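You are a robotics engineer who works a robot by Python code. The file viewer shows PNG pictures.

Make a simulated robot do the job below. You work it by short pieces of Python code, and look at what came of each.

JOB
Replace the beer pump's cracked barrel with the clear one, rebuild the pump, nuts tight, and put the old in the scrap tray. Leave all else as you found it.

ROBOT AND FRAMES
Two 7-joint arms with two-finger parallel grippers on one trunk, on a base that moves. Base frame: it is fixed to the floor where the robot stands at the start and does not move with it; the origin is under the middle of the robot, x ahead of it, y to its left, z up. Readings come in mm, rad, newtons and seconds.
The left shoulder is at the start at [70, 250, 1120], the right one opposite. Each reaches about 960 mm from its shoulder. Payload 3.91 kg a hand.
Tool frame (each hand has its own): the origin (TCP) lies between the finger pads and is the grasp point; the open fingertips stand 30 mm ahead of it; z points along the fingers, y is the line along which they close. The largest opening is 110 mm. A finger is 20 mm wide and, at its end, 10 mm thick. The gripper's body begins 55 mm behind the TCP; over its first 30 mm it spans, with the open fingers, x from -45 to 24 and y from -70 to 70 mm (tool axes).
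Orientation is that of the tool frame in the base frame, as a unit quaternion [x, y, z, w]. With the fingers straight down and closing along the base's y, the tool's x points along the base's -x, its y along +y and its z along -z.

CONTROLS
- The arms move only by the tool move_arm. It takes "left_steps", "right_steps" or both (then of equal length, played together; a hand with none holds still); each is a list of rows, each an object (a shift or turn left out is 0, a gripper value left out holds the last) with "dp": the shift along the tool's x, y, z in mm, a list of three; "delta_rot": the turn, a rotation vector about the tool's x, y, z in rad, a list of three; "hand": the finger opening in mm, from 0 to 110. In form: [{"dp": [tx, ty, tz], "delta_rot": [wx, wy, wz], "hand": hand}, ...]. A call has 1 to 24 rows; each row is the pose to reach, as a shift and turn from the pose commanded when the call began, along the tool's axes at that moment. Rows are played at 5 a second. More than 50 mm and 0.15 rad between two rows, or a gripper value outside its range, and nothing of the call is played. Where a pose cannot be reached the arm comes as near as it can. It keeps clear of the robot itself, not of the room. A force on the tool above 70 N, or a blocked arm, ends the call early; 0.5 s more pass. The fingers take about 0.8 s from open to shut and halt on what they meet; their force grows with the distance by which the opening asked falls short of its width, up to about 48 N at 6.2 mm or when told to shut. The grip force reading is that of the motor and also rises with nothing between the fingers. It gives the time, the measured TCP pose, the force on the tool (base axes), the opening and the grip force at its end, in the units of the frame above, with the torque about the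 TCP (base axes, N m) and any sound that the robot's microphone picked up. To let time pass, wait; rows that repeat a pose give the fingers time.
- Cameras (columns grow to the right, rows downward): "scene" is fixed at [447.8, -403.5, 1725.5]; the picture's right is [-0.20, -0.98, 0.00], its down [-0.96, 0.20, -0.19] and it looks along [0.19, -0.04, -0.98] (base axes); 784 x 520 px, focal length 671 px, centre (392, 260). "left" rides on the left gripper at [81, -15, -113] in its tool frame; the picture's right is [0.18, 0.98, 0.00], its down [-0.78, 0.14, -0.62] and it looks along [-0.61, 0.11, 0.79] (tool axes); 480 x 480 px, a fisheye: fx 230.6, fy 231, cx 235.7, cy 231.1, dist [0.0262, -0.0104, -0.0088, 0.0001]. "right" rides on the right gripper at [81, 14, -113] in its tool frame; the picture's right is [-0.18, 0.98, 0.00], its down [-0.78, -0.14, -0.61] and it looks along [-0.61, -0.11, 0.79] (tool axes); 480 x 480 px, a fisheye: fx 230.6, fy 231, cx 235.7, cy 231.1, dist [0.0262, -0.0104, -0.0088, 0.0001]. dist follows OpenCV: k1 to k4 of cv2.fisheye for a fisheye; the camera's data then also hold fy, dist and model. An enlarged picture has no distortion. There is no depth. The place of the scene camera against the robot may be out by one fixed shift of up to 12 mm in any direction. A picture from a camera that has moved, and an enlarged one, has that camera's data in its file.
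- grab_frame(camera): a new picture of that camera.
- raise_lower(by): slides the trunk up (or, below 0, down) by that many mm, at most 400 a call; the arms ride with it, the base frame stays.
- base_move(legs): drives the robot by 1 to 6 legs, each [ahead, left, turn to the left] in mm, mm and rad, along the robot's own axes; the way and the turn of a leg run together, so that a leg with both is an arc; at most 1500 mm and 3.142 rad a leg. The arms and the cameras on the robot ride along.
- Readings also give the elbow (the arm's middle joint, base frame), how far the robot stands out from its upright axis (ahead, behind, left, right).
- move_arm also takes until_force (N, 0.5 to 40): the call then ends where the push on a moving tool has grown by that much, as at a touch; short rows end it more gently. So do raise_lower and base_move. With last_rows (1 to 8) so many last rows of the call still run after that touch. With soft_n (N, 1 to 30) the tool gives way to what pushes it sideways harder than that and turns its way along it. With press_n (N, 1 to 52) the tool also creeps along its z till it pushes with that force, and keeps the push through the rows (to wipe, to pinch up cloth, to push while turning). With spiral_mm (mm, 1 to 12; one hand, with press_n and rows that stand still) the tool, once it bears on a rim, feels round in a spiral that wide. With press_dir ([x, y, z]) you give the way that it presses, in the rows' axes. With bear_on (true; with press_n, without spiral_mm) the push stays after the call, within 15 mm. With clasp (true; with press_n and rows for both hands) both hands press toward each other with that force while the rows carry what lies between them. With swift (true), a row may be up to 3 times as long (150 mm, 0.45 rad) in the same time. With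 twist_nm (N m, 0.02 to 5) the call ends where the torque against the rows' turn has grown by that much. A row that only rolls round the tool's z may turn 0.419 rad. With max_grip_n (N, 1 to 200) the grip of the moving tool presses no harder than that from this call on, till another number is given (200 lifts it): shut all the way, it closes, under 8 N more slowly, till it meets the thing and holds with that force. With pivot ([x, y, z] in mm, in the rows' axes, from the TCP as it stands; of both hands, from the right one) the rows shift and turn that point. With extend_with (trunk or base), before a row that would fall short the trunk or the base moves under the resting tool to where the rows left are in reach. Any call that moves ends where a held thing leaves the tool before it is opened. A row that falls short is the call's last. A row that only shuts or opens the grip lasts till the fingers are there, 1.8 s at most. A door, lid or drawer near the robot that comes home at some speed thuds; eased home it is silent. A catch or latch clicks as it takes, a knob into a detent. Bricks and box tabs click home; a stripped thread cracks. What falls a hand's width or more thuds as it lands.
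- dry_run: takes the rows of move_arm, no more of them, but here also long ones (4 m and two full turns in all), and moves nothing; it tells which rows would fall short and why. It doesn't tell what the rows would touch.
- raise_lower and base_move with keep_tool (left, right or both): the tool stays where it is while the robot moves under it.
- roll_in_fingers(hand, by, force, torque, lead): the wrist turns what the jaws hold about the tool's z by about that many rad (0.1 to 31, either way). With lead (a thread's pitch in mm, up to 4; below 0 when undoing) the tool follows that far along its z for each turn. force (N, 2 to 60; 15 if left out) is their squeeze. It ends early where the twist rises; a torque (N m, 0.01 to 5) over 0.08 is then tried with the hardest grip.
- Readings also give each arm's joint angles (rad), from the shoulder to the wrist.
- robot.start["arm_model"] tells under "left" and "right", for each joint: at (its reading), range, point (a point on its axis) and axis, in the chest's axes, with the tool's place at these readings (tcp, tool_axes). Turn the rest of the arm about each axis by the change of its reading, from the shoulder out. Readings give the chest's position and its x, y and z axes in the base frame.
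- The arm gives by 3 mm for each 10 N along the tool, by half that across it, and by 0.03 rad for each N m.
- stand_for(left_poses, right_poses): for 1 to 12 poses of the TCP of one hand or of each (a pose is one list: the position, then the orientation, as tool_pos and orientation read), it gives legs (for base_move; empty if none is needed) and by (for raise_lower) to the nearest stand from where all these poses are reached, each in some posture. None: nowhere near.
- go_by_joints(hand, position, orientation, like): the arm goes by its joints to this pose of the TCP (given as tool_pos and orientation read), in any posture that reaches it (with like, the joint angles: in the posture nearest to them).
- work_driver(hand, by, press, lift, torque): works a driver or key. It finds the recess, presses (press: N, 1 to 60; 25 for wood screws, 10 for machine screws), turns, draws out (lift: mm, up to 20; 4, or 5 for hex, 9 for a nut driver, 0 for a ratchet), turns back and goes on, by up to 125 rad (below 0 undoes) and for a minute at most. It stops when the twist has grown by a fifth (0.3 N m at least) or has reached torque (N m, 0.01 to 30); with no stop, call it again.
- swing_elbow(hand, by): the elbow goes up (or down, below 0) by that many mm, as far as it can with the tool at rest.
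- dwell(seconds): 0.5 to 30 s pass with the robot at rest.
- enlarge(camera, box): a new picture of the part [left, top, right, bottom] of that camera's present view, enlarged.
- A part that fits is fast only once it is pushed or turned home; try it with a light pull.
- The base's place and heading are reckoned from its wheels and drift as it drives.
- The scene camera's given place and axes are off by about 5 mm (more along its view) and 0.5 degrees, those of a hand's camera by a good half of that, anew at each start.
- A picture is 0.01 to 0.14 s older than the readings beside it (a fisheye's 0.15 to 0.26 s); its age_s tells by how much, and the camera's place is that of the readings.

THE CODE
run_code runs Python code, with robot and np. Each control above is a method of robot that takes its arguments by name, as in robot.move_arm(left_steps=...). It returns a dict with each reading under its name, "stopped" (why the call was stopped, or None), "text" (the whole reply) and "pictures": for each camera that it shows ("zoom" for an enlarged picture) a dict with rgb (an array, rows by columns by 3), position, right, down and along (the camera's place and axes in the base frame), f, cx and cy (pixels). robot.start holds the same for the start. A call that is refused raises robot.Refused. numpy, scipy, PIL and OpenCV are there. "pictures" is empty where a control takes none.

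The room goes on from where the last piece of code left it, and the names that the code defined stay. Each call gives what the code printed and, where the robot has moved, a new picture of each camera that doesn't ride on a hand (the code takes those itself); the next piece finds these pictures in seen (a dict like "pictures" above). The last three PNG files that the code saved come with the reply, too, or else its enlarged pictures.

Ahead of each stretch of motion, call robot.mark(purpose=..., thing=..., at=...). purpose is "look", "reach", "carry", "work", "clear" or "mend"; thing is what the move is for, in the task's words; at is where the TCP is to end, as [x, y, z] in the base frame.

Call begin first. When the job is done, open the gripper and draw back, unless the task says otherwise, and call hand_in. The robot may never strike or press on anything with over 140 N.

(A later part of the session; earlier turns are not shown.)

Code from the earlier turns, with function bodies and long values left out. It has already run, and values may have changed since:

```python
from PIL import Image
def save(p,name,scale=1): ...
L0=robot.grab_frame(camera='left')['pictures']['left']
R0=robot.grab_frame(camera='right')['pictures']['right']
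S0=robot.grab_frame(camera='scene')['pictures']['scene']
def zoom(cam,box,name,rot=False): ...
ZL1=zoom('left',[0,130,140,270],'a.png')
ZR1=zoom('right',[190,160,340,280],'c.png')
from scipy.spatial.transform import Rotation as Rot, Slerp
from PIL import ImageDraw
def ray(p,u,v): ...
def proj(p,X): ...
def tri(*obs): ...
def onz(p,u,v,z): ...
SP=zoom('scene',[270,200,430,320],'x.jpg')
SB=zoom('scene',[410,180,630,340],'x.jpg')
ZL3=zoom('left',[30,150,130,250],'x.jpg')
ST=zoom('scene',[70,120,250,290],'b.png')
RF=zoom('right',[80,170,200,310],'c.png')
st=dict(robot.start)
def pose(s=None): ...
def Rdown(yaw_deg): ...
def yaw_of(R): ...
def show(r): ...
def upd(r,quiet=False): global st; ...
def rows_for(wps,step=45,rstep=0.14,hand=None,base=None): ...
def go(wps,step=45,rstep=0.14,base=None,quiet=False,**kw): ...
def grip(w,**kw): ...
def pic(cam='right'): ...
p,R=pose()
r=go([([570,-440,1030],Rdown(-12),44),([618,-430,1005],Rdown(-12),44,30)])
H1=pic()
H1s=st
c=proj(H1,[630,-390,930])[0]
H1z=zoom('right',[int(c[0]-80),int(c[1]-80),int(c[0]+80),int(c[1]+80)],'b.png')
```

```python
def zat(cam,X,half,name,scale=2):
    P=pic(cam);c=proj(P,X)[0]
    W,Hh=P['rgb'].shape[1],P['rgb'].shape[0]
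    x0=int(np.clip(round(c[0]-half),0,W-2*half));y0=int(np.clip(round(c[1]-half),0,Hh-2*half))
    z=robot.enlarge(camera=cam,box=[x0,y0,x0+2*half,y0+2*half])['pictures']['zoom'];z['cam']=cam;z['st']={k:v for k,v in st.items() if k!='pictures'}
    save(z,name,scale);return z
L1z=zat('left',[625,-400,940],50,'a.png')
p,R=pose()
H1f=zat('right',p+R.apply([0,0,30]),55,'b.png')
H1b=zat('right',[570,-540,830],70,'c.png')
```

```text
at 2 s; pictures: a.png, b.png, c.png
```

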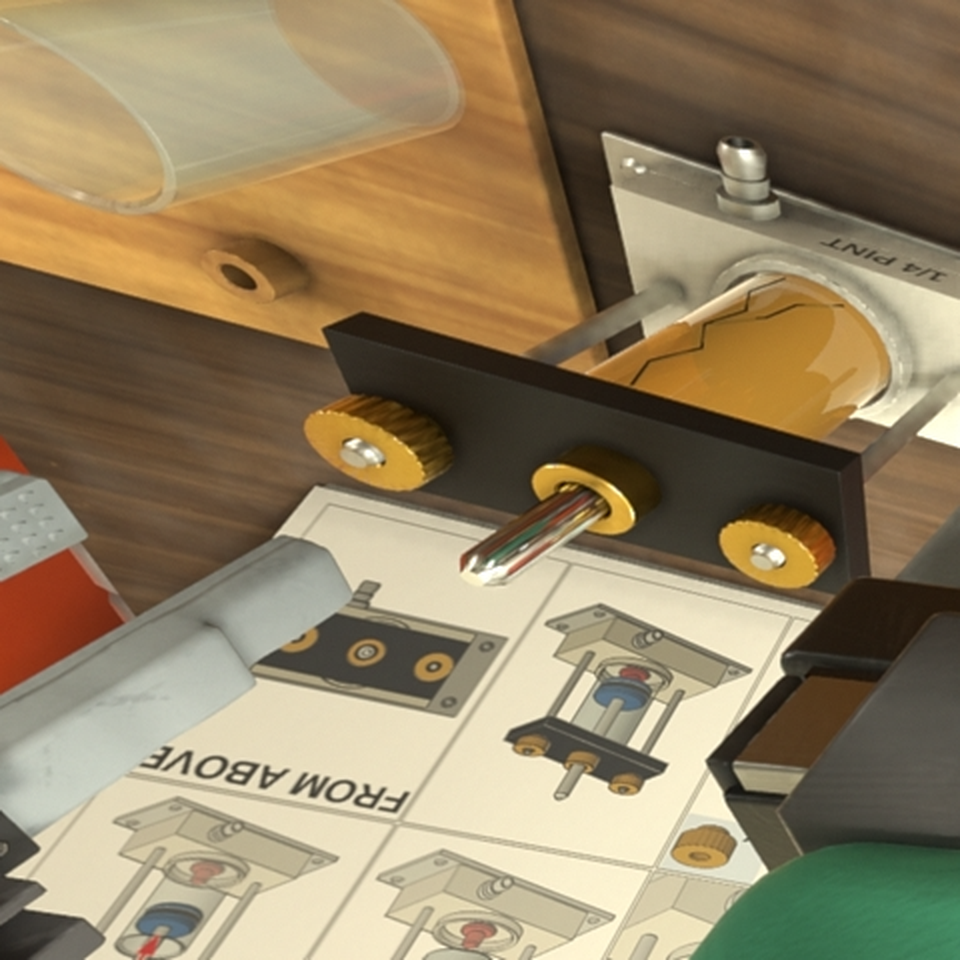

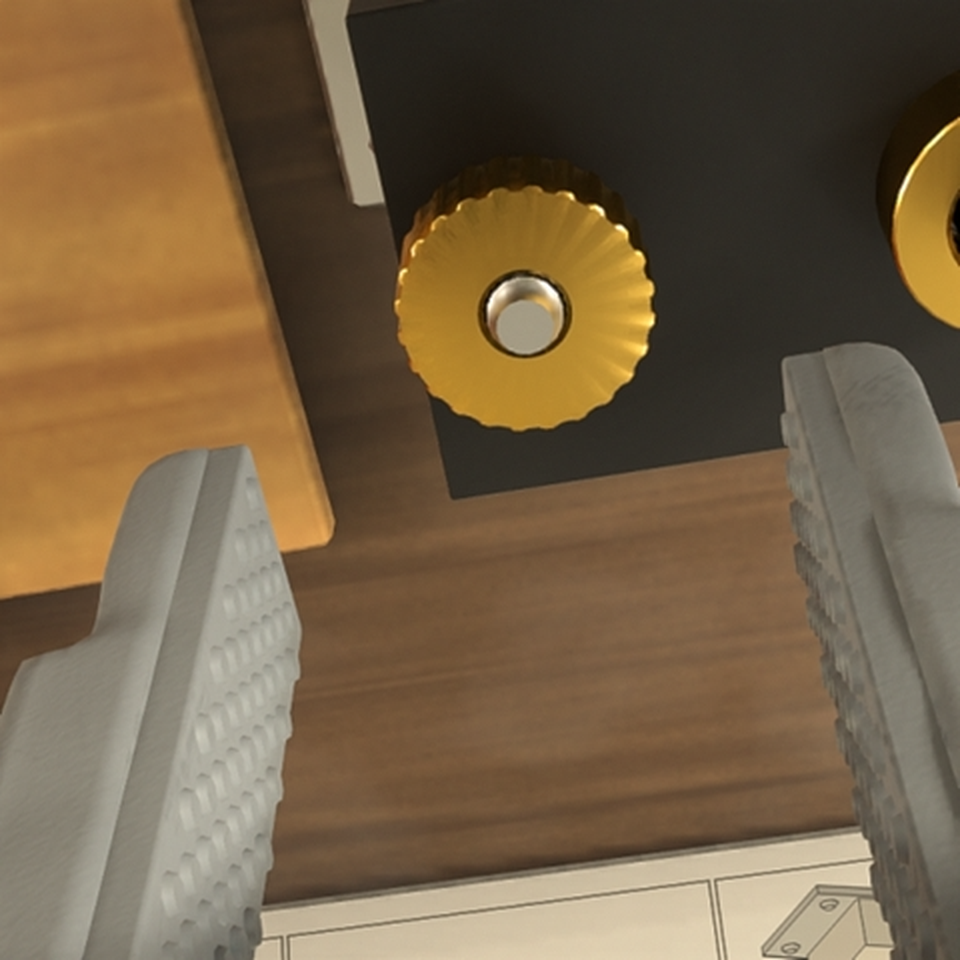

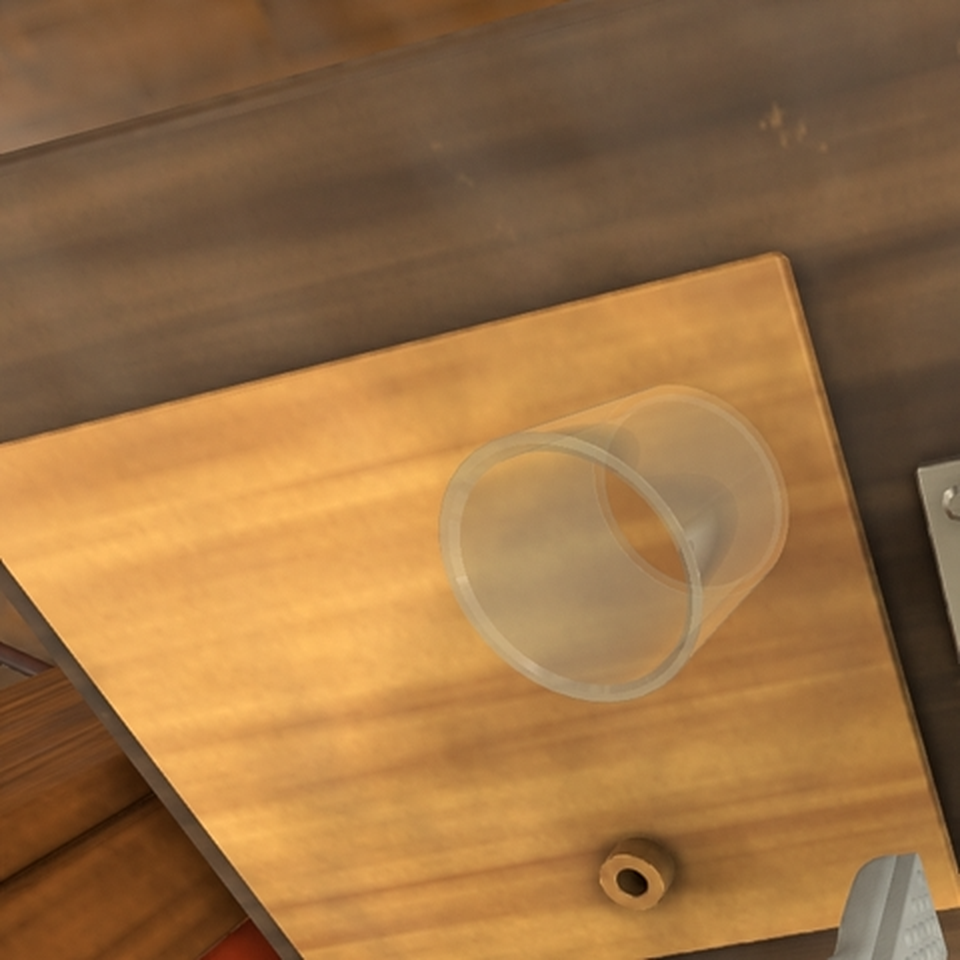

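```python
from scipy.optimize import least_squares
for P,c in((SP,'scene'),(SB,'scene'),(S0,'scene'),(ST,'scene'),(ZL1,'left'),(ZL3,'left'),(L0,'left'),(ZR1,'right'),(RF,'right'),(R0,'right')):
    P['cam']=c;P['st']=robot.start
H1z['cam']='right';H1z['st']=H1s;H1['cam']='right';H1['st']=H1s
CAL={c:np.zeros(6) for c in('scene','left','right')}
def cor(P,cal=None):
    e=(cal or CAL)[P['cam']]
    M=np.stack([P['right'],P['down'],P['along']],1);M2=M@Rot.from_rotvec(e[3:]/1000).as_matrix()
    Q={k:v for k,v in P.items()};Q['position']=P['position']+M@e[:3];Q['right'],Q['down'],Q['along']=M2.T
    return Q
OBS=[] # name,P,u,v
def add(P,s,**kw):
    for k,(u,v) in kw.items(): OBS.append((k,P,u/s,v/s))
add(SP,1,sL=(167,185),sR=(541,190),rod=(346,161),pBL=(130,100),pBR=(590,106),pFL=(123,298),pFR=(589,304),scFR=(622,371),scFL=(138,365),scBR=(623,203),bFR=(655,406),bFL=(106,399),bBR=(656,171))
add(SB,1,hold=(333,127),boFL=(84,495),boBL=(80,50))
add(S0,2,shR=(1045,268))
add(ZL1,1,sL=(339,329),sR=(189,293),rod=(231,335),scFR=(289,189),scFL=(444,242),hold=(146,229),boFL=(238,110))
add(L1z,2,sL=(766,560),sR=(356,457),rod=(476,575),pFR=(323,329),pFL=(840,473),scFR=(632,165),bFR=(602,132),hold=(238,276),shR=(315,485))
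add(ZR1,1,scFR=(226,202),scBR=(218,265),hold=(38,313),boFL=(191,114),boBL=(176,340),bFR=(214,187),bBR=(205,275))
add(H1z,2,sL=(816,510),sR=(209,612),rod=(548,641),pFR=(106,431),pFL=(881,288),pBL=(826,609),pBR=(166,712),scFR=(89,304),scFL=(684,186),bFR=(47,269),bFL=(725,129),boBL=(96,739),shR=(873,845))
add(H1f,2,sR=(524,326),pBR=(452,498),bBR=(355,206))
add(H1b,2,hold=(632,881),boFL=(783,254))
# finger tip corners: (P,u,v,sx,sy)
FO=[(H1f,123,223,1,-1),(H1f,150.5,315,-1,-1),(H1f,391.5,179,1,1),(RF,347,118,1,-1),(RF,373,180,-1,-1),(ZR1,392,108,1,1),(ZR1,389,186,-1,1),(L1z,139,268,1,1),(L1z,43.5,267.5,-1,-1),(L1z,23.5,240.5,1,-1)]
PT={}
def bundle(verbose=True):
    names=sorted({o[0] for o in OBS})
    X0=[tri(*[(P,u,v) for k,P,u,v in OBS if k==n])[0] for n in names]
    def unpack(x):
        return {'scene':x[:6],'left':x[6:12],'right':x[12:18]},x[18:21],dict(zip(names,x[21:].reshape(-1,3)))
    def res(x,det=False):
        cal,f,pts=unpack(x);out=[];cache={};info=[]
        def e(P,u,v,X,sg):
            if id(P) not in cache: cache[id(P)]=cor(P,cal)
            o,d=ray(cache[id(P)],u,v);D=X-o;return np.cross(d,D)/(sg+np.linalg.norm(D)*(0.0003 if P['cam']=='scene' else 0.001)),np.linalg.norm(np.cross(d,D))
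        for k,P,u,v in OBS:
            a,b=e(P,u,v,pts[k],0.1);out+=list(a);info.append((k,P['cam'],round(b,2)))
        for P,u,v,sx,sy in FO:
            p,R=pose(P['st']);X=p+R.apply([sx*f[0],sy*(P['st']['right_grip_width']/2+f[1]),f[2]])
            a,b=e(P,u,v,X,0.3);out+=list(a);info.append(('fing',P['cam'],round(b,2)))
        out+=list(cal['scene']/[9,9,12,9,9,9])+list(cal['left']/[3,3,4,5,5,5])+list(cal['right']/[3,3,4,5,5,5])
        out+=[(f[0]-9)/1.5,f[1]/1,(f[2]-30)/0.7]
        for g in (('sL','sR'),('pBL','pBR','pFL','pFR'),('scFR','scFL','scBR'),('bFR','bFL','bBR'),('boFL','boBL')):
            zs=np.array([pts[k][2] for k in g]);out+=list((zs-zs.mean())/0.15)
        return info if det else np.array(out)
    s=least_squares(res,np.r_[np.zeros(18),9,0,30,np.ravel(X0)],loss='soft_l1')
    cal,f,pts=unpack(s.x);CAL.update(cal);PT.update(pts)
    sd=np.sqrt(np.diag(np.linalg.inv(s.jac.T@s.jac)))
    if verbose:
        print(cal,f)
        for i,k in enumerate(names): print(k,pts[k],sd[21+3*i:24+3*i])
        print([i for i in res(s.x,True) if i[2]>0.6])
bundle()
print(np.linalg.norm(PT['sL']-PT['sR']))
```

```text
{'scene': array([ -8.15,  -4.55,  -1.03,  -6.88,  12.41, -17.13]), 'left': array([-1.24, -2.09,  3.74, -0.88,  4.12, -3.99]), 'right': array([ -4.37,   0.16,   1.4 ,   7.61,   1.46, -12.1 ])} [10.    0.71 29.87]
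bBR [ 650.64 -475.92  781.65] [0.91 0.89 1.73]
bFL [ 608.8  -285.01  781.64] [1.03 1.25 1.73]
bFR [ 573.75 -460.72  781.66] [0.93 0.94 1.73]
boBL [ 711.97 -507.68  783.92] [1.12 0.91 1.88]
boFL [ 515.58 -470.27  783.85] [1.06 0.98 1.87]
hold [ 651.63 -607.63  802.21] [0.94 1.11 1.84]
pBL [ 670.67 -320.93  916.12] [0.88 0.65 1.18]
pBR [ 644.83 -450.07  916.12] [0.71 0.42 1.18]
pFL [ 614.47 -309.89  916.12] [0.83 0.73 1.18]
pFR [ 588.49 -438.65  916.14] [0.72 0.52 1.18]
rod [ 630.56 -379.62  963.79] [0.73 0.42 1.08]
sL [ 640.39 -328.49  932.87] [0.8  0.62 1.12]
sR [ 620.08 -431.06  932.91] [0.67 0.38 1.12]
scBR [ 641.75 -463.69  783.36] [0.94 0.96 1.69]
scFL [ 617.51 -297.08  783.38] [0.99 1.11 1.69]
scFR [ 585.84 -452.91  783.37] [0.91 0.92 1.69]
shR [ 778.23 -670.05  783.04] [1.43 1.69 2.82]
[('scFR', 'scene', np.float64(0.89)), ('sL', 'left', np.float64(2.7)), ('rod', 'left', np.float64(1.65)), ('scFR', 'left', np.float64(0.77)), ('boFL', 'left', np.float64(1.05)), ('sL', 'left', np.float64(0.64)), ('sR', 'left', np.float64(1.17)), ('pFR', 'left', np.float64(1.59)), ('pFL', 'left', np.float64(1.04)), ('scFR', 'left', np.float64(0.95)), ('bFR', 'left', np.float64(0.97)), ('scFR', 'right', np.float64(0.69)), ('scBR', 'right', np.float64(0.99)), ('boBL', 'right', np.float64(1.34)), ('boBL', 'right', np.float64(1.27)), ('shR', 'right', np.float64(382.71)), ('fing', 'right', np.float64(0.7)), ('fing', 'right', np.float64(1.55)), ('fing', 'right', np.float64(1.15)), ('fing', 'right', np.float64(1.91)), ('fing', 'right', np.float64(1.28)), ('fing', 'right', np.float64(0.8)), ('fing', 'right', np.float64(0.99)), ('fing', 'left', np.float64(0.81)), ('fing', 'left', np.float64(1.76))]
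104.56614037467403
at 2 s; pictures: none, as the robot has not moved
```

```python
OBS[:]=[o for o in OBS if not(o[0]=='shR' and o[1] is H1z) and not(o[1] is ZL1 and o[0] in('sL','sR','rod'))]
bundle()
print(np.linalg.norm(PT['sL']-PT['sR']))
def overlay(P,name,curves=(),pts=(),scale=2,corr=True):
    Q=cor(P) if corr else P
    im=Image.fromarray(np.asarray(P['rgb']).astype(np.uint8));im=im.resize((im.width*scale,im.height*scale),Image.LANCZOS);d=ImageDraw.Draw(im)
    for c in curves:
        uv=proj(Q,c)*scale;d.line([tuple(a) for a in uv],fill=(255,0,255),width=1)
    for X in pts:
        u,v=proj(Q,X)[0]*scale;d.line([u-5,v,u+5,v],fill=(0,255,0));d.line([u,v-5,u,v+5],fill=(0,255,0))
    im.save(name)
def circ(c,r,n=60,R=None):
    a=np.linspace(0,2*np.pi,n);q=np.stack([r*np.cos(a),r*np.sin(a),0*a],1)
    return np.array(c)+(R.apply(q) if R is not None else q)
def fingers(P):
    p,R=pose(P['st']);w=P['st']['right_grip_width']/2
    return [p+R.apply([[10,s*w,-30],[10,s*w,30],[-10,s*w,30],[-10,s*w,-30]]) for s in(1,-1)]
overlay(H1f,'a.png',fingers(H1f),PT.values());overlay(L1z,'b.png',fingers(L1z),PT.values());overlay(RF,'c.png',fingers(RF),PT.values())
```

```text
{'scene': array([ -6.3 ,  -5.83,  -3.53,  -8.63,   9.69, -11.55]), 'left': array([-0.43, -0.79,  2.96, -1.43,  4.66,  0.76]), 'right': array([-4.78,  0.81,  0.96, 10.45,  3.15, -6.61])} [10.04  0.83 29.95]
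bBR [ 650.28 -475.22  781.32] [0.9  0.91 1.71]
bFL [ 609.36 -283.48  781.32] [1.04 1.17 1.71]
bFR [ 573.36 -459.72  781.33] [0.94 0.92 1.71]
boBL [ 711.64 -507.39  783.46] [1.12 0.89 1.76]
boFL [ 514.99 -469.06  783.4 ] [1.06 0.94 1.75]
hold [ 650.86 -607.41  801.05] [0.9  1.1  1.81]
pBL [ 671.38 -320.45  916.29] [0.88 0.65 1.18]
pBR [ 644.69 -449.87  916.28] [0.71 0.42 1.18]
pFL [ 615.01 -309.13  916.29] [0.83 0.71 1.17]
pFR [ 588.3  -438.18  916.29] [0.72 0.5  1.17]
rod [ 630.91 -379.42  964.08] [0.75 0.43 1.12]
sL [ 640.8  -328.14  933.61] [0.81 0.61 1.13]
sR [ 619.85 -430.75  933.63] [0.69 0.38 1.13]
scBR [ 641.37 -463.    783.22] [0.95 0.96 1.72]
scFL [ 617.93 -295.75  783.24] [1.01 1.07 1.72]
scFR [ 585.45 -451.85  783.23] [0.92 0.89 1.71]
shR [ 777.42 -671.21  780.68] [1.35 1.6  2.75]
[('scFR', 'scene', np.float64(0.81)), ('scFR', 'left', np.float64(1.01)), ('boFL', 'left', np.float64(1.09)), ('sR', 'left', np.float64(0.62)), ('pFR', 'left', np.float64(1.3)), ('pFL', 'left', np.float64(0.66)), ('scFR', 'left', np.float64(1.04)), ('bFR', 'left', np.float64(0.76)), ('shR', 'left', np.float64(0.72)), ('scFR', 'right', np.float64(0.89)), ('scBR', 'right', np.float64(1.03)), ('boBL', 'right', np.float64(1.25)), ('boBL', 'right', np.float64(1.01)), ('fing', 'right', np.float64(0.63)), ('fing', 'right', np.float64(1.53)), ('fing', 'right', np.float64(0.86)), ('fing', 'right', np.float64(1.8)), ('fing', 'right', np.float64(1.1)), ('fing', 'right', np.float64(1.28)), ('fing', 'right', np.float64(1.43)), ('fing', 'left', np.float64(0.91)), ('fing', 'left', np.float64(2.07))]
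104.72607413529519
at 2 s; pictures: a.png, b.png, c.png
```

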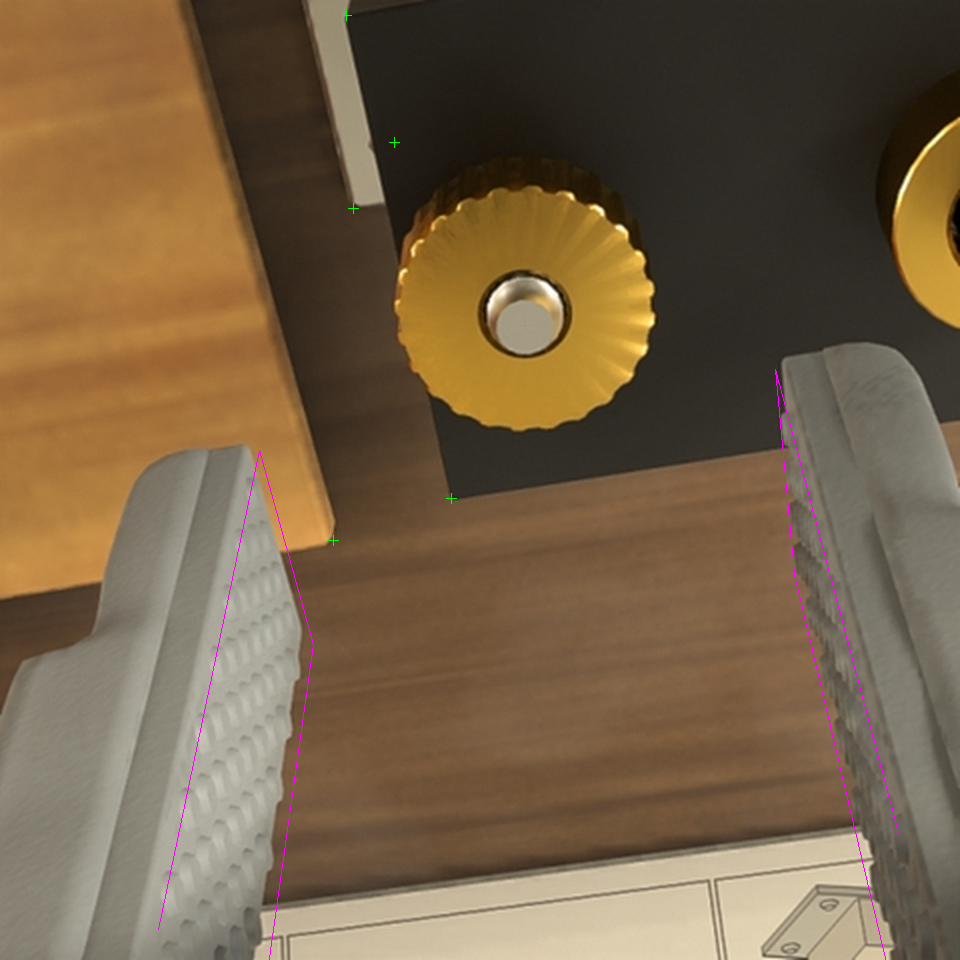

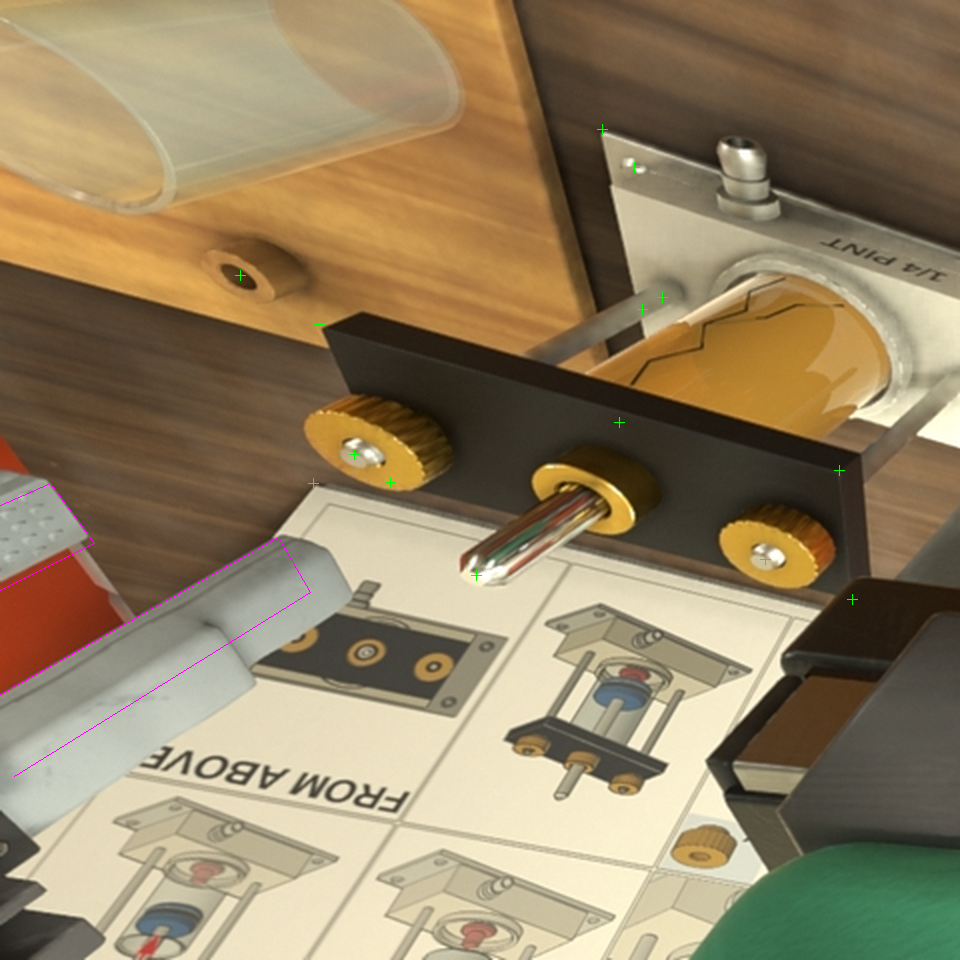

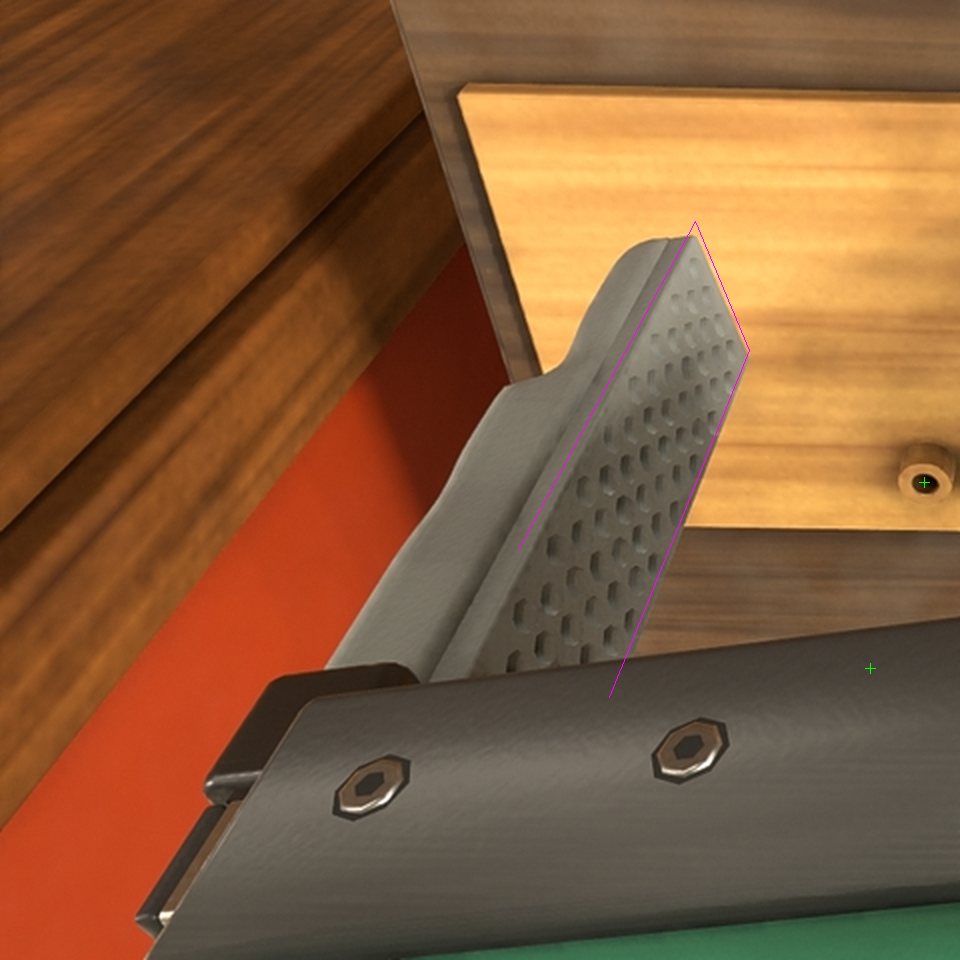

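```python
r=go([([619.9,-430.8,965],Rdown(-12),40,25),([619.9,-430.8,950.5],Rdown(-12),40,8)],until_force=5)
H2f=zat('right',PT['sR'],55,'a.png');L2z=zat('left',PT['sR'],30,'b.png')
overlay(H2f,'a.png',fingers(H2f),PT.values());overlay(L2z,'b.png',fingers(L2z),PT.values())
```

```text
t 5.3 pos [ 616.8 -429.3  953.1] yaw -12.1 zax [ 6. -3.] F [1.0, -0.7, 0.8] T [0.0, -0.01, 0.05] w 39.7 gf 0.0 stop None
at 5 s; pictures: scene, a.png, b.png
```

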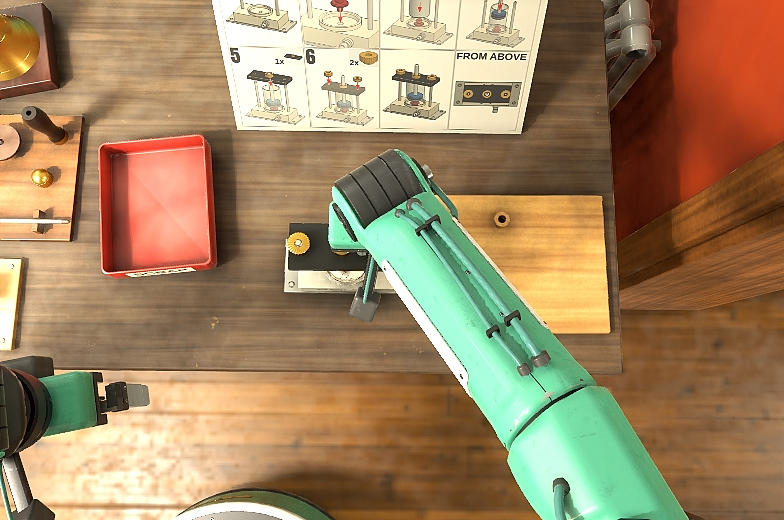

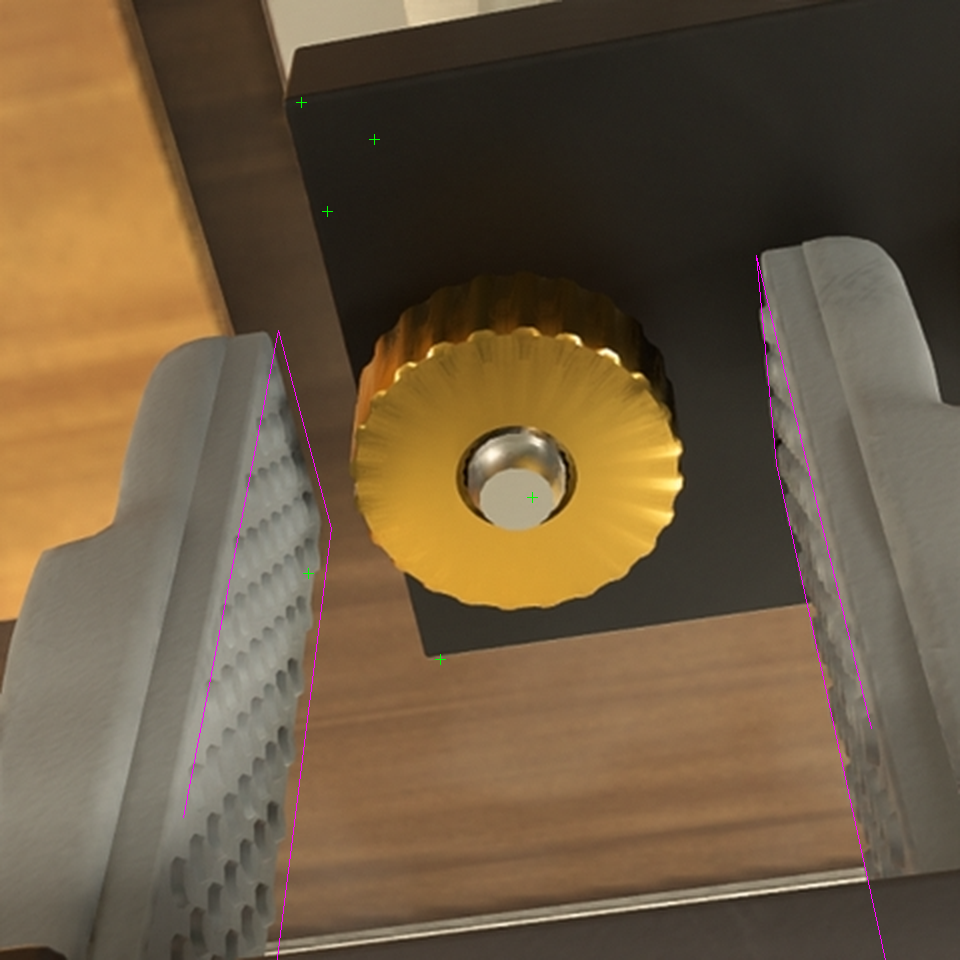

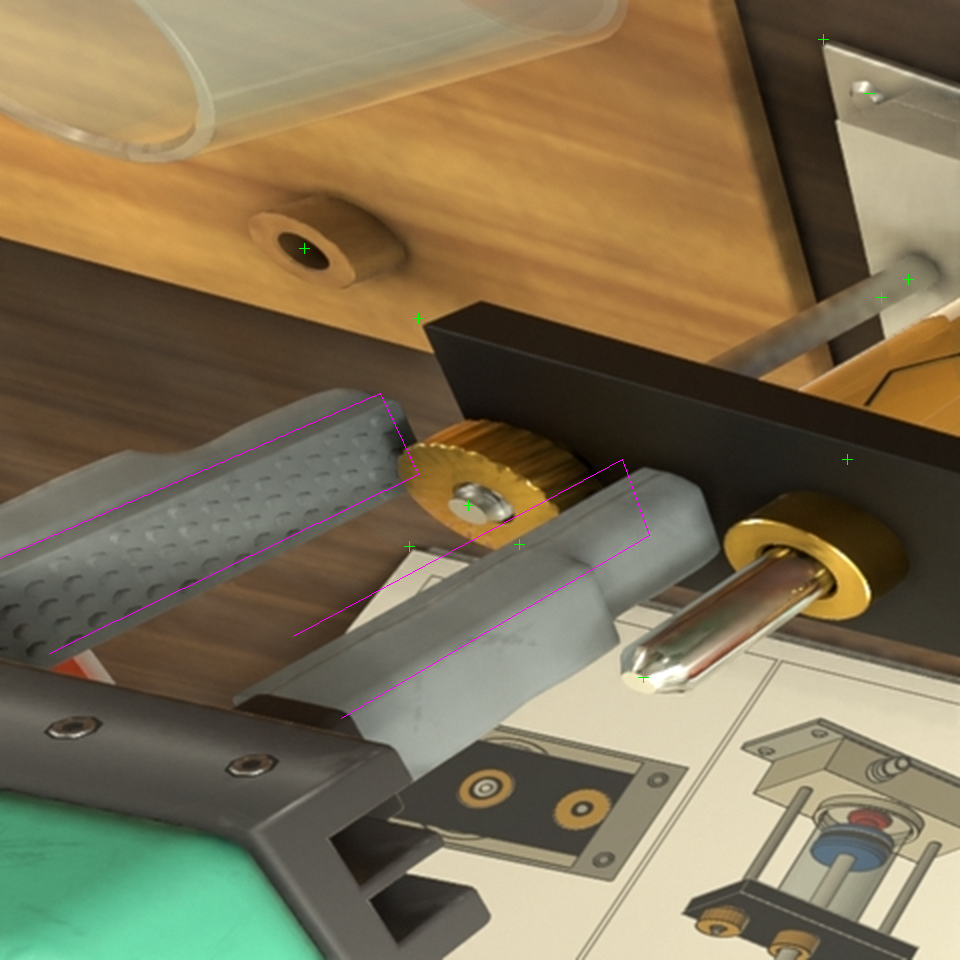

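```python
print(st['text'])
r=upd(robot.dwell(seconds=0.5));print(r['text'])
H3f=zat('right',PT['sR'],55,'a.png');overlay(H3f,'a.png',fingers(H3f),PT.values())
```

```text
clock: 5.3
left_tool_pos: [492.5, -95.2, 1055.7]
left_orientation: [0.0, 1.0, 0.0, -0.002]
left_ft_force: [-0.1, -0.2, 1.0]
left_torque: [-0.02, 0.0, -0.01]
left_grip_width: 110.0
left_grip_force: 0.0
left_joint angles: [1.672, 0.089, -1.349, 1.635, -1.456, 1.794, -1.571]
left_elbow: [469.8, 265.5, 1162.7]
right_tool_pos: [616.8, -429.3, 953.1]
right_orientation: [0.105, 0.994, -0.001, 0.003]
right_ft_force: [1.0, -0.7, 0.8]
right_torque: [0.0, -0.01, 0.05]
right_grip_width: 39.7
right_grip_force: 0.0
right_joint angles: [-0.82, 2.342, 0.459, 1.585, 2.115, -1.1, 0.576]
right_elbow: [290.4, -530.2, 1303.4]
right joints allow a turn about the tool's z of: [2.618, -3.665]
trunk travel left (down, up): [-555.0, 385.0]
robot x, y, heading: [-0.5, -1.8, -0.002]
stands out: [670.0, 290.0, 327.0, 616.0]
chest position: [5.6, -1.7, 1119.6]
chest axes: [[1.0, 0.0, -0.0041], [0.0, 1.0, 0.0016], [0.0041, -0.0016, 1.0]]
t 5.8 pos [ 616.8 -429.5  953. ] yaw -12.1 zax [ 6. -3.] F [0.4, 0.2, 0.6] T [-0.02, 0.01, -0.01] w 39.7 gf 0.0 stop None
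clock: 5.8
left_tool_pos: [492.5, -95.2, 1055.7]
left_orientation: [0.0, 1.0, 0.0, -0.002]
left_ft_force: [0.3, 0.0, 1.0]
left_mean force: [0.01, -0.27, -0.35]
left_torque: [0.0, 0.01, 0.01]
left_grip_width: 110.0
left_grip_force: 0.1
left_joint angles: [1.672, 0.089, -1.349, 1.635, -1.456, 1.794, -1.571]
left_elbow: [469.8, 265.5, 1162.7]
right_tool_pos: [616.8, -429.5, 953.0]
right_orientation: [0.105, 0.994, -0.001, 0.003]
right_ft_force: [0.4, 0.2, 0.6]
right_mean force: [-0.09, -0.04, -0.29]
right_torque: [-0.02, 0.01, -0.01]
right_grip_width: 39.7
right_grip_force: 0.0
right_joint angles: [-0.82, 2.342, 0.457, 1.583, 2.115, -1.1, 0.576]
right_elbow: [292.9, -532.0, 1301.6]
trunk travel left (down, up): [-555.0, 385.0]
robot x, y, heading: [-0.5, -1.8, -0.002]
stands out: [670.0, 290.0, 327.0, 617.0]
chest position: [5.6, -1.8, 1119.6]
chest axes: [[1.0, 0.0, -0.0041], [0.0, 1.0, 0.0017], [0.0041, -0.0017, 1.0]]
at 6 s; pictures: scene, a.png
```

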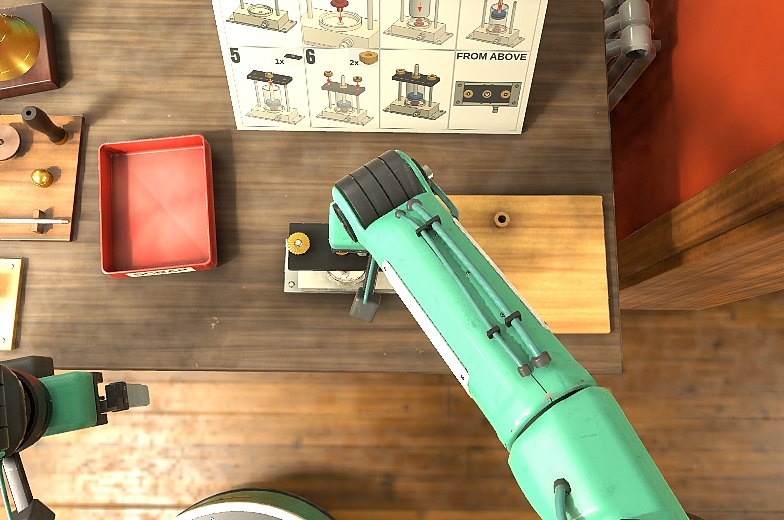

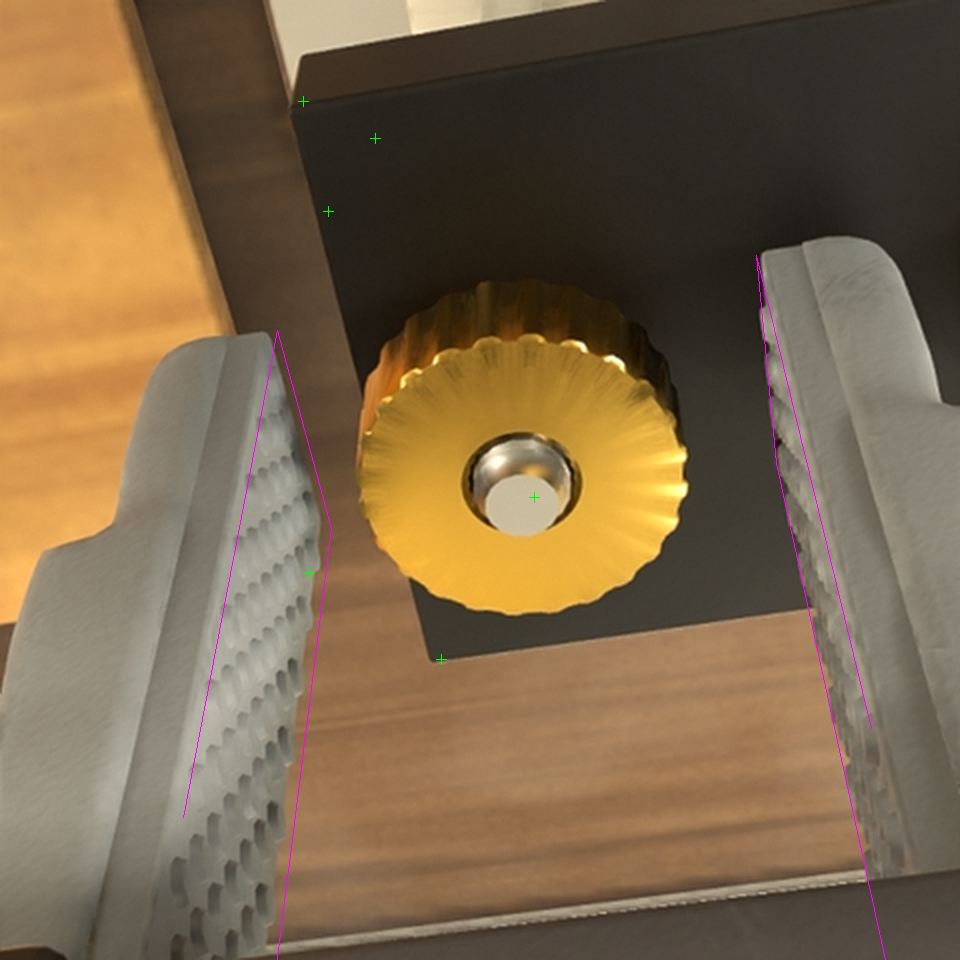

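```python
L3z=zat('left',PT['sR'],30,'b.png')
add(H3f,2,sR=(523,505),pFR=(290,109),pBR=(430,661))
add(L2z,2,sR=(467,510),rod=(638,683),pFR=(423,326),hold=(303,251),bFR=(824,44))
FO+=[(H3f,133.5,166.5,1,-1),(H3f,160,259,-1,-1),(H3f,381,126.5,1,1)]
def bundle(verbose=True):
    names=sorted({o[0] for o in OBS})
    X0=[PT[n] if n in PT else tri(*[(P,u,v) for k,P,u,v in OBS if k==n])[0] for n in names]
    keys=sorted({o[1]['st']['clock'] for o in OBS if o[1]['cam']=='right'}|{o[0]['st']['clock'] for o in FO if o[0]['cam']!='right'});nk=len(keys)
    def unpack(x):
        return {'scene':x[:6],'left':x[6:12],'right':x[12:18]},x[18:22],dict(zip(keys,x[22:22+6*nk].reshape(-1,6))),dict(zip(names,x[22+6*nk:].reshape(-1,3)))
    def res(x,det=False):
        cal,f,off,pts=unpack(x);out=[];cache={};info=[]
        def e(P,u,v,X,sg):
            if id(P) not in cache: cache[id(P)]=cor(P,cal)
            o,d=ray(cache[id(P)],u,v);D=X-o;c=D-d*(d@D);return c/(sg+np.linalg.norm(D)*{'scene':0.0003,'left':0.002,'right':0.001}[P['cam']]),np.linalg.norm(c)
        Rm={k:Rot.from_rotvec(o[3:]/1000).as_matrix() for k,o in off.items()}
        for k,P,u,v in OBS:
            X=pts[k]
            if P['cam']=='right':
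                t=P['st']['clock'];p=np.array(P['st']['right_tool_pos']);X=p+Rm[t].T@(X-p-off[t][:3])
            a,b=e(P,u,v,X,0.1);out+=list(a);info.append((k,P['cam'],round(float(b),2)))
        for P,u,v,sx,sy in FO:
            w=P['st']['right_grip_width'];p,R=pose(P['st']);X=p+R.apply([sx*f[0],sy*(w/2+f[1]),f[2]+f[3]*(110-w)/70])
            if P['cam']!='right': X=X+off[P['st']['clock']][:3]
            a,b=e(P,u,v,X,0.3);out+=list(a);info.append(('fing',P['cam'],round(float(b),2)))
        out+=list(cal['scene']/[9,9,12,9,9,9])+list(cal['left']/[3,3,4,5,5,5])+list(cal['right']/[3,3,4,5,5,5])
        out+=[(f[0]-10)/0.7,f[1]/1,(f[2]-30)/0.7,f[3]/FZ]
        for o in off.values(): out+=list(o/[.7,.7,.7,2,2,2])
        for g in GR:
            zs=np.array([pts[k][2] for k in g]);out+=list((zs-zs.mean())/0.15)
        return info if det else np.array(out)
    s=least_squares(res,np.r_[CAL['scene'],CAL['left'],CAL['right'],10,0,30,0,np.zeros(6*nk),np.ravel(X0)],loss='soft_l1',max_nfev=25)
    cal,f,off,pts=unpack(s.x);CAL.update(cal);PT.update(pts)
    sd=np.sqrt(np.diag(np.linalg.inv(s.jac.T@s.jac)))
    if verbose:
        print(cal,f,off)
        for i,k in enumerate(names): print(k,pts[k],sd[22+6*nk+3*i:25+6*nk+3*i])
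        print([i for i in res(s.x,True) if i[2]>0.6])
GR=[('sL','sR'),('pBL','pBR','pFL','pFR'),('scFR','scFL','scBR'),('bFR','bFL','bBR'),('boFL','boBL')]
FZ=3
bundle()
print(onz(cor(H3f),523/2,505/2,PT['sR'][2]))
overlay(L3z,'b.png',fingers(L3z),PT.values())
```

```text
{'scene': array([-6.64, -4.83, -6.46, -7.67, 10.83, -8.03]), 'left': array([ 0.88, -1.27,  4.74, -0.36,  2.36,  2.76]), 'right': array([-4.16, -0.52,  1.33,  9.49, -0.39, -4.17])} [ 9.73  1.01 29.86  3.77] {0.0: array([-0.26,  0.11, -0.09,  0.08,  1.24, -0.25]), 1.9: array([ 0.21, -0.77,  0.21,  0.3 , -0.32,  0.42]), 5.8: array([ 0.01,  0.38, -0.02,  0.1 , -0.21,  0.13])}
bBR [ 650.63 -476.41  778.2 ] [1.28 1.16 2.3 ]
bFL [ 610.11 -283.33  778.19] [1.29 1.32 2.3 ]
bFR [ 573.25 -460.48  778.2 ] [1.09 1.06 2.29]
boBL [ 711.84 -508.86  781.53] [1.63 1.29 2.41]
boFL [ 514.47 -469.6   781.48] [1.09 1.05 2.4 ]
hold [ 650.79 -609.46  797.94] [1.33 1.59 2.33]
pBL [ 672.38 -320.57  913.82] [1.15 0.97 1.59]
pBR [ 645.04 -450.86  913.8 ] [0.97 0.78 1.59]
pFL [ 615.56 -309.02  913.82] [1.   0.95 1.59]
pFR [ 588.3  -438.88  913.81] [0.81 0.73 1.59]
rod [ 631.32 -379.76  962.19] [0.94 0.75 1.55]
sL [ 641.36 -328.31  931.64] [1.02 0.9  1.55]
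sR [ 620.02 -431.38  931.66] [0.88 0.71 1.54]
scBR [ 641.72 -463.99  780.07] [1.27 1.16 2.31]
scFL [ 618.73 -295.64  780.08] [1.29 1.24 2.31]
scFR [ 585.74 -452.63  780.08] [1.13 1.05 2.31]
shR [ 778.09 -674.42  776.8 ] [2.28 2.37 3.83]
[('scFR', 'scene', 0.61), ('scFR', 'left', 1.45), ('scFL', 'left', 1.06), ('boFL', 'left', 1.85), ('sL', 'left', 0.65), ('pFR', 'left', 1.27), ('scFR', 'left', 1.51), ('scFR', 'right', 0.83), ('scBR', 'right', 1.08), ('boBL', 'right', 0.87), ('boBL', 'right', 0.94), ('rod', 'left', 0.75), ('pFR', 'left', 1.44), ('bFR', 'left', 0.88), ('fing', 'right', 0.88), ('fing', 'right', 0.69), ('fing', 'right', 0.67), ('fing', 'left', 1.29), ('fing', 'left', 1.49)]
[ 620.14 -431.73  931.66]
at 6 s; pictures: b.png
```

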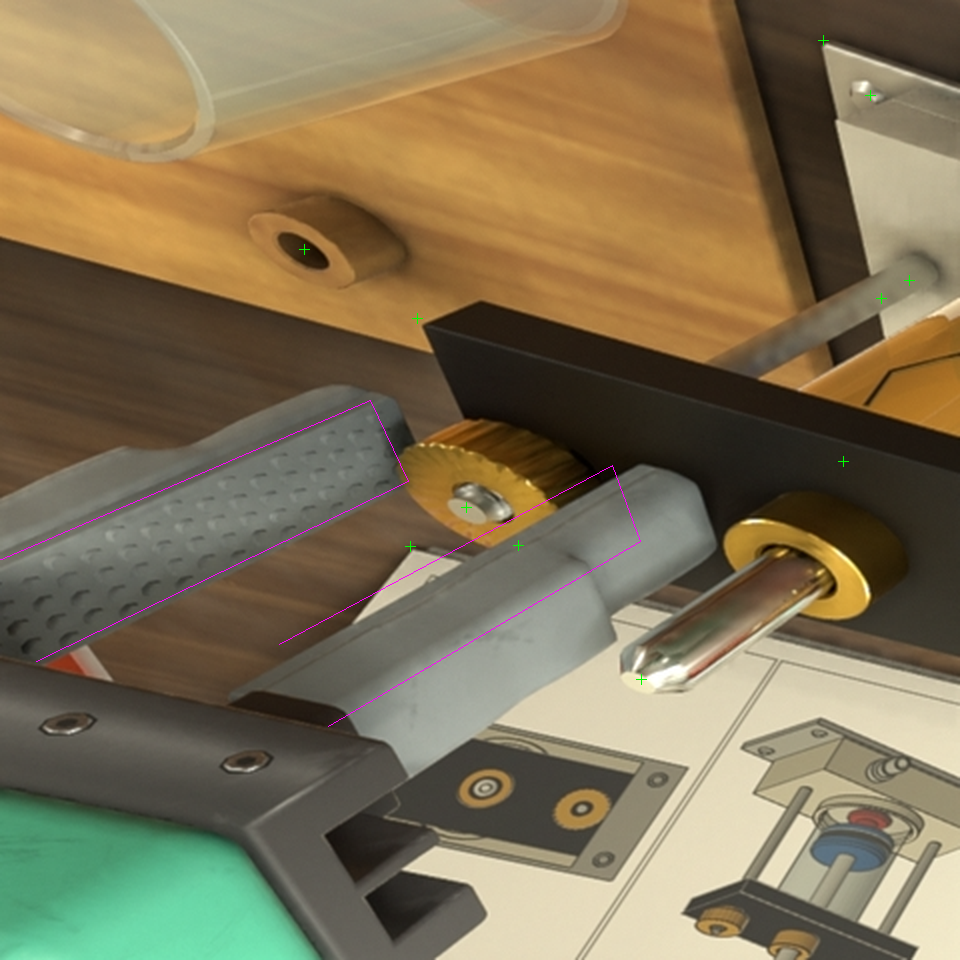

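```python
def halfR(Rt,k=0.5):
    p,R=pose();return R*Rot.from_rotvec(k*(R.inv()*Rt).as_rotvec())
r=go([([620.0,-431.6,950.5],halfR(Rdown(-12),0.8))])
import time;time.sleep(0.3)
H4f=zat('right',PT['sR'],55,'a.png');overlay(H4f,'a.png',fingers(H4f),PT.values())
L4z=zat('left',PT['sR'],30,'b.png')
```

```text
t 6.4 pos [ 621.4 -429.6  951.2] yaw -12.0 zax [-4.  0.] F [0.4, 0.8, -0.7] T [0.0, 0.0, -0.01] w 39.7 gf 0.0 stop None
at 6 s; pictures: scene, a.png, b.png
```

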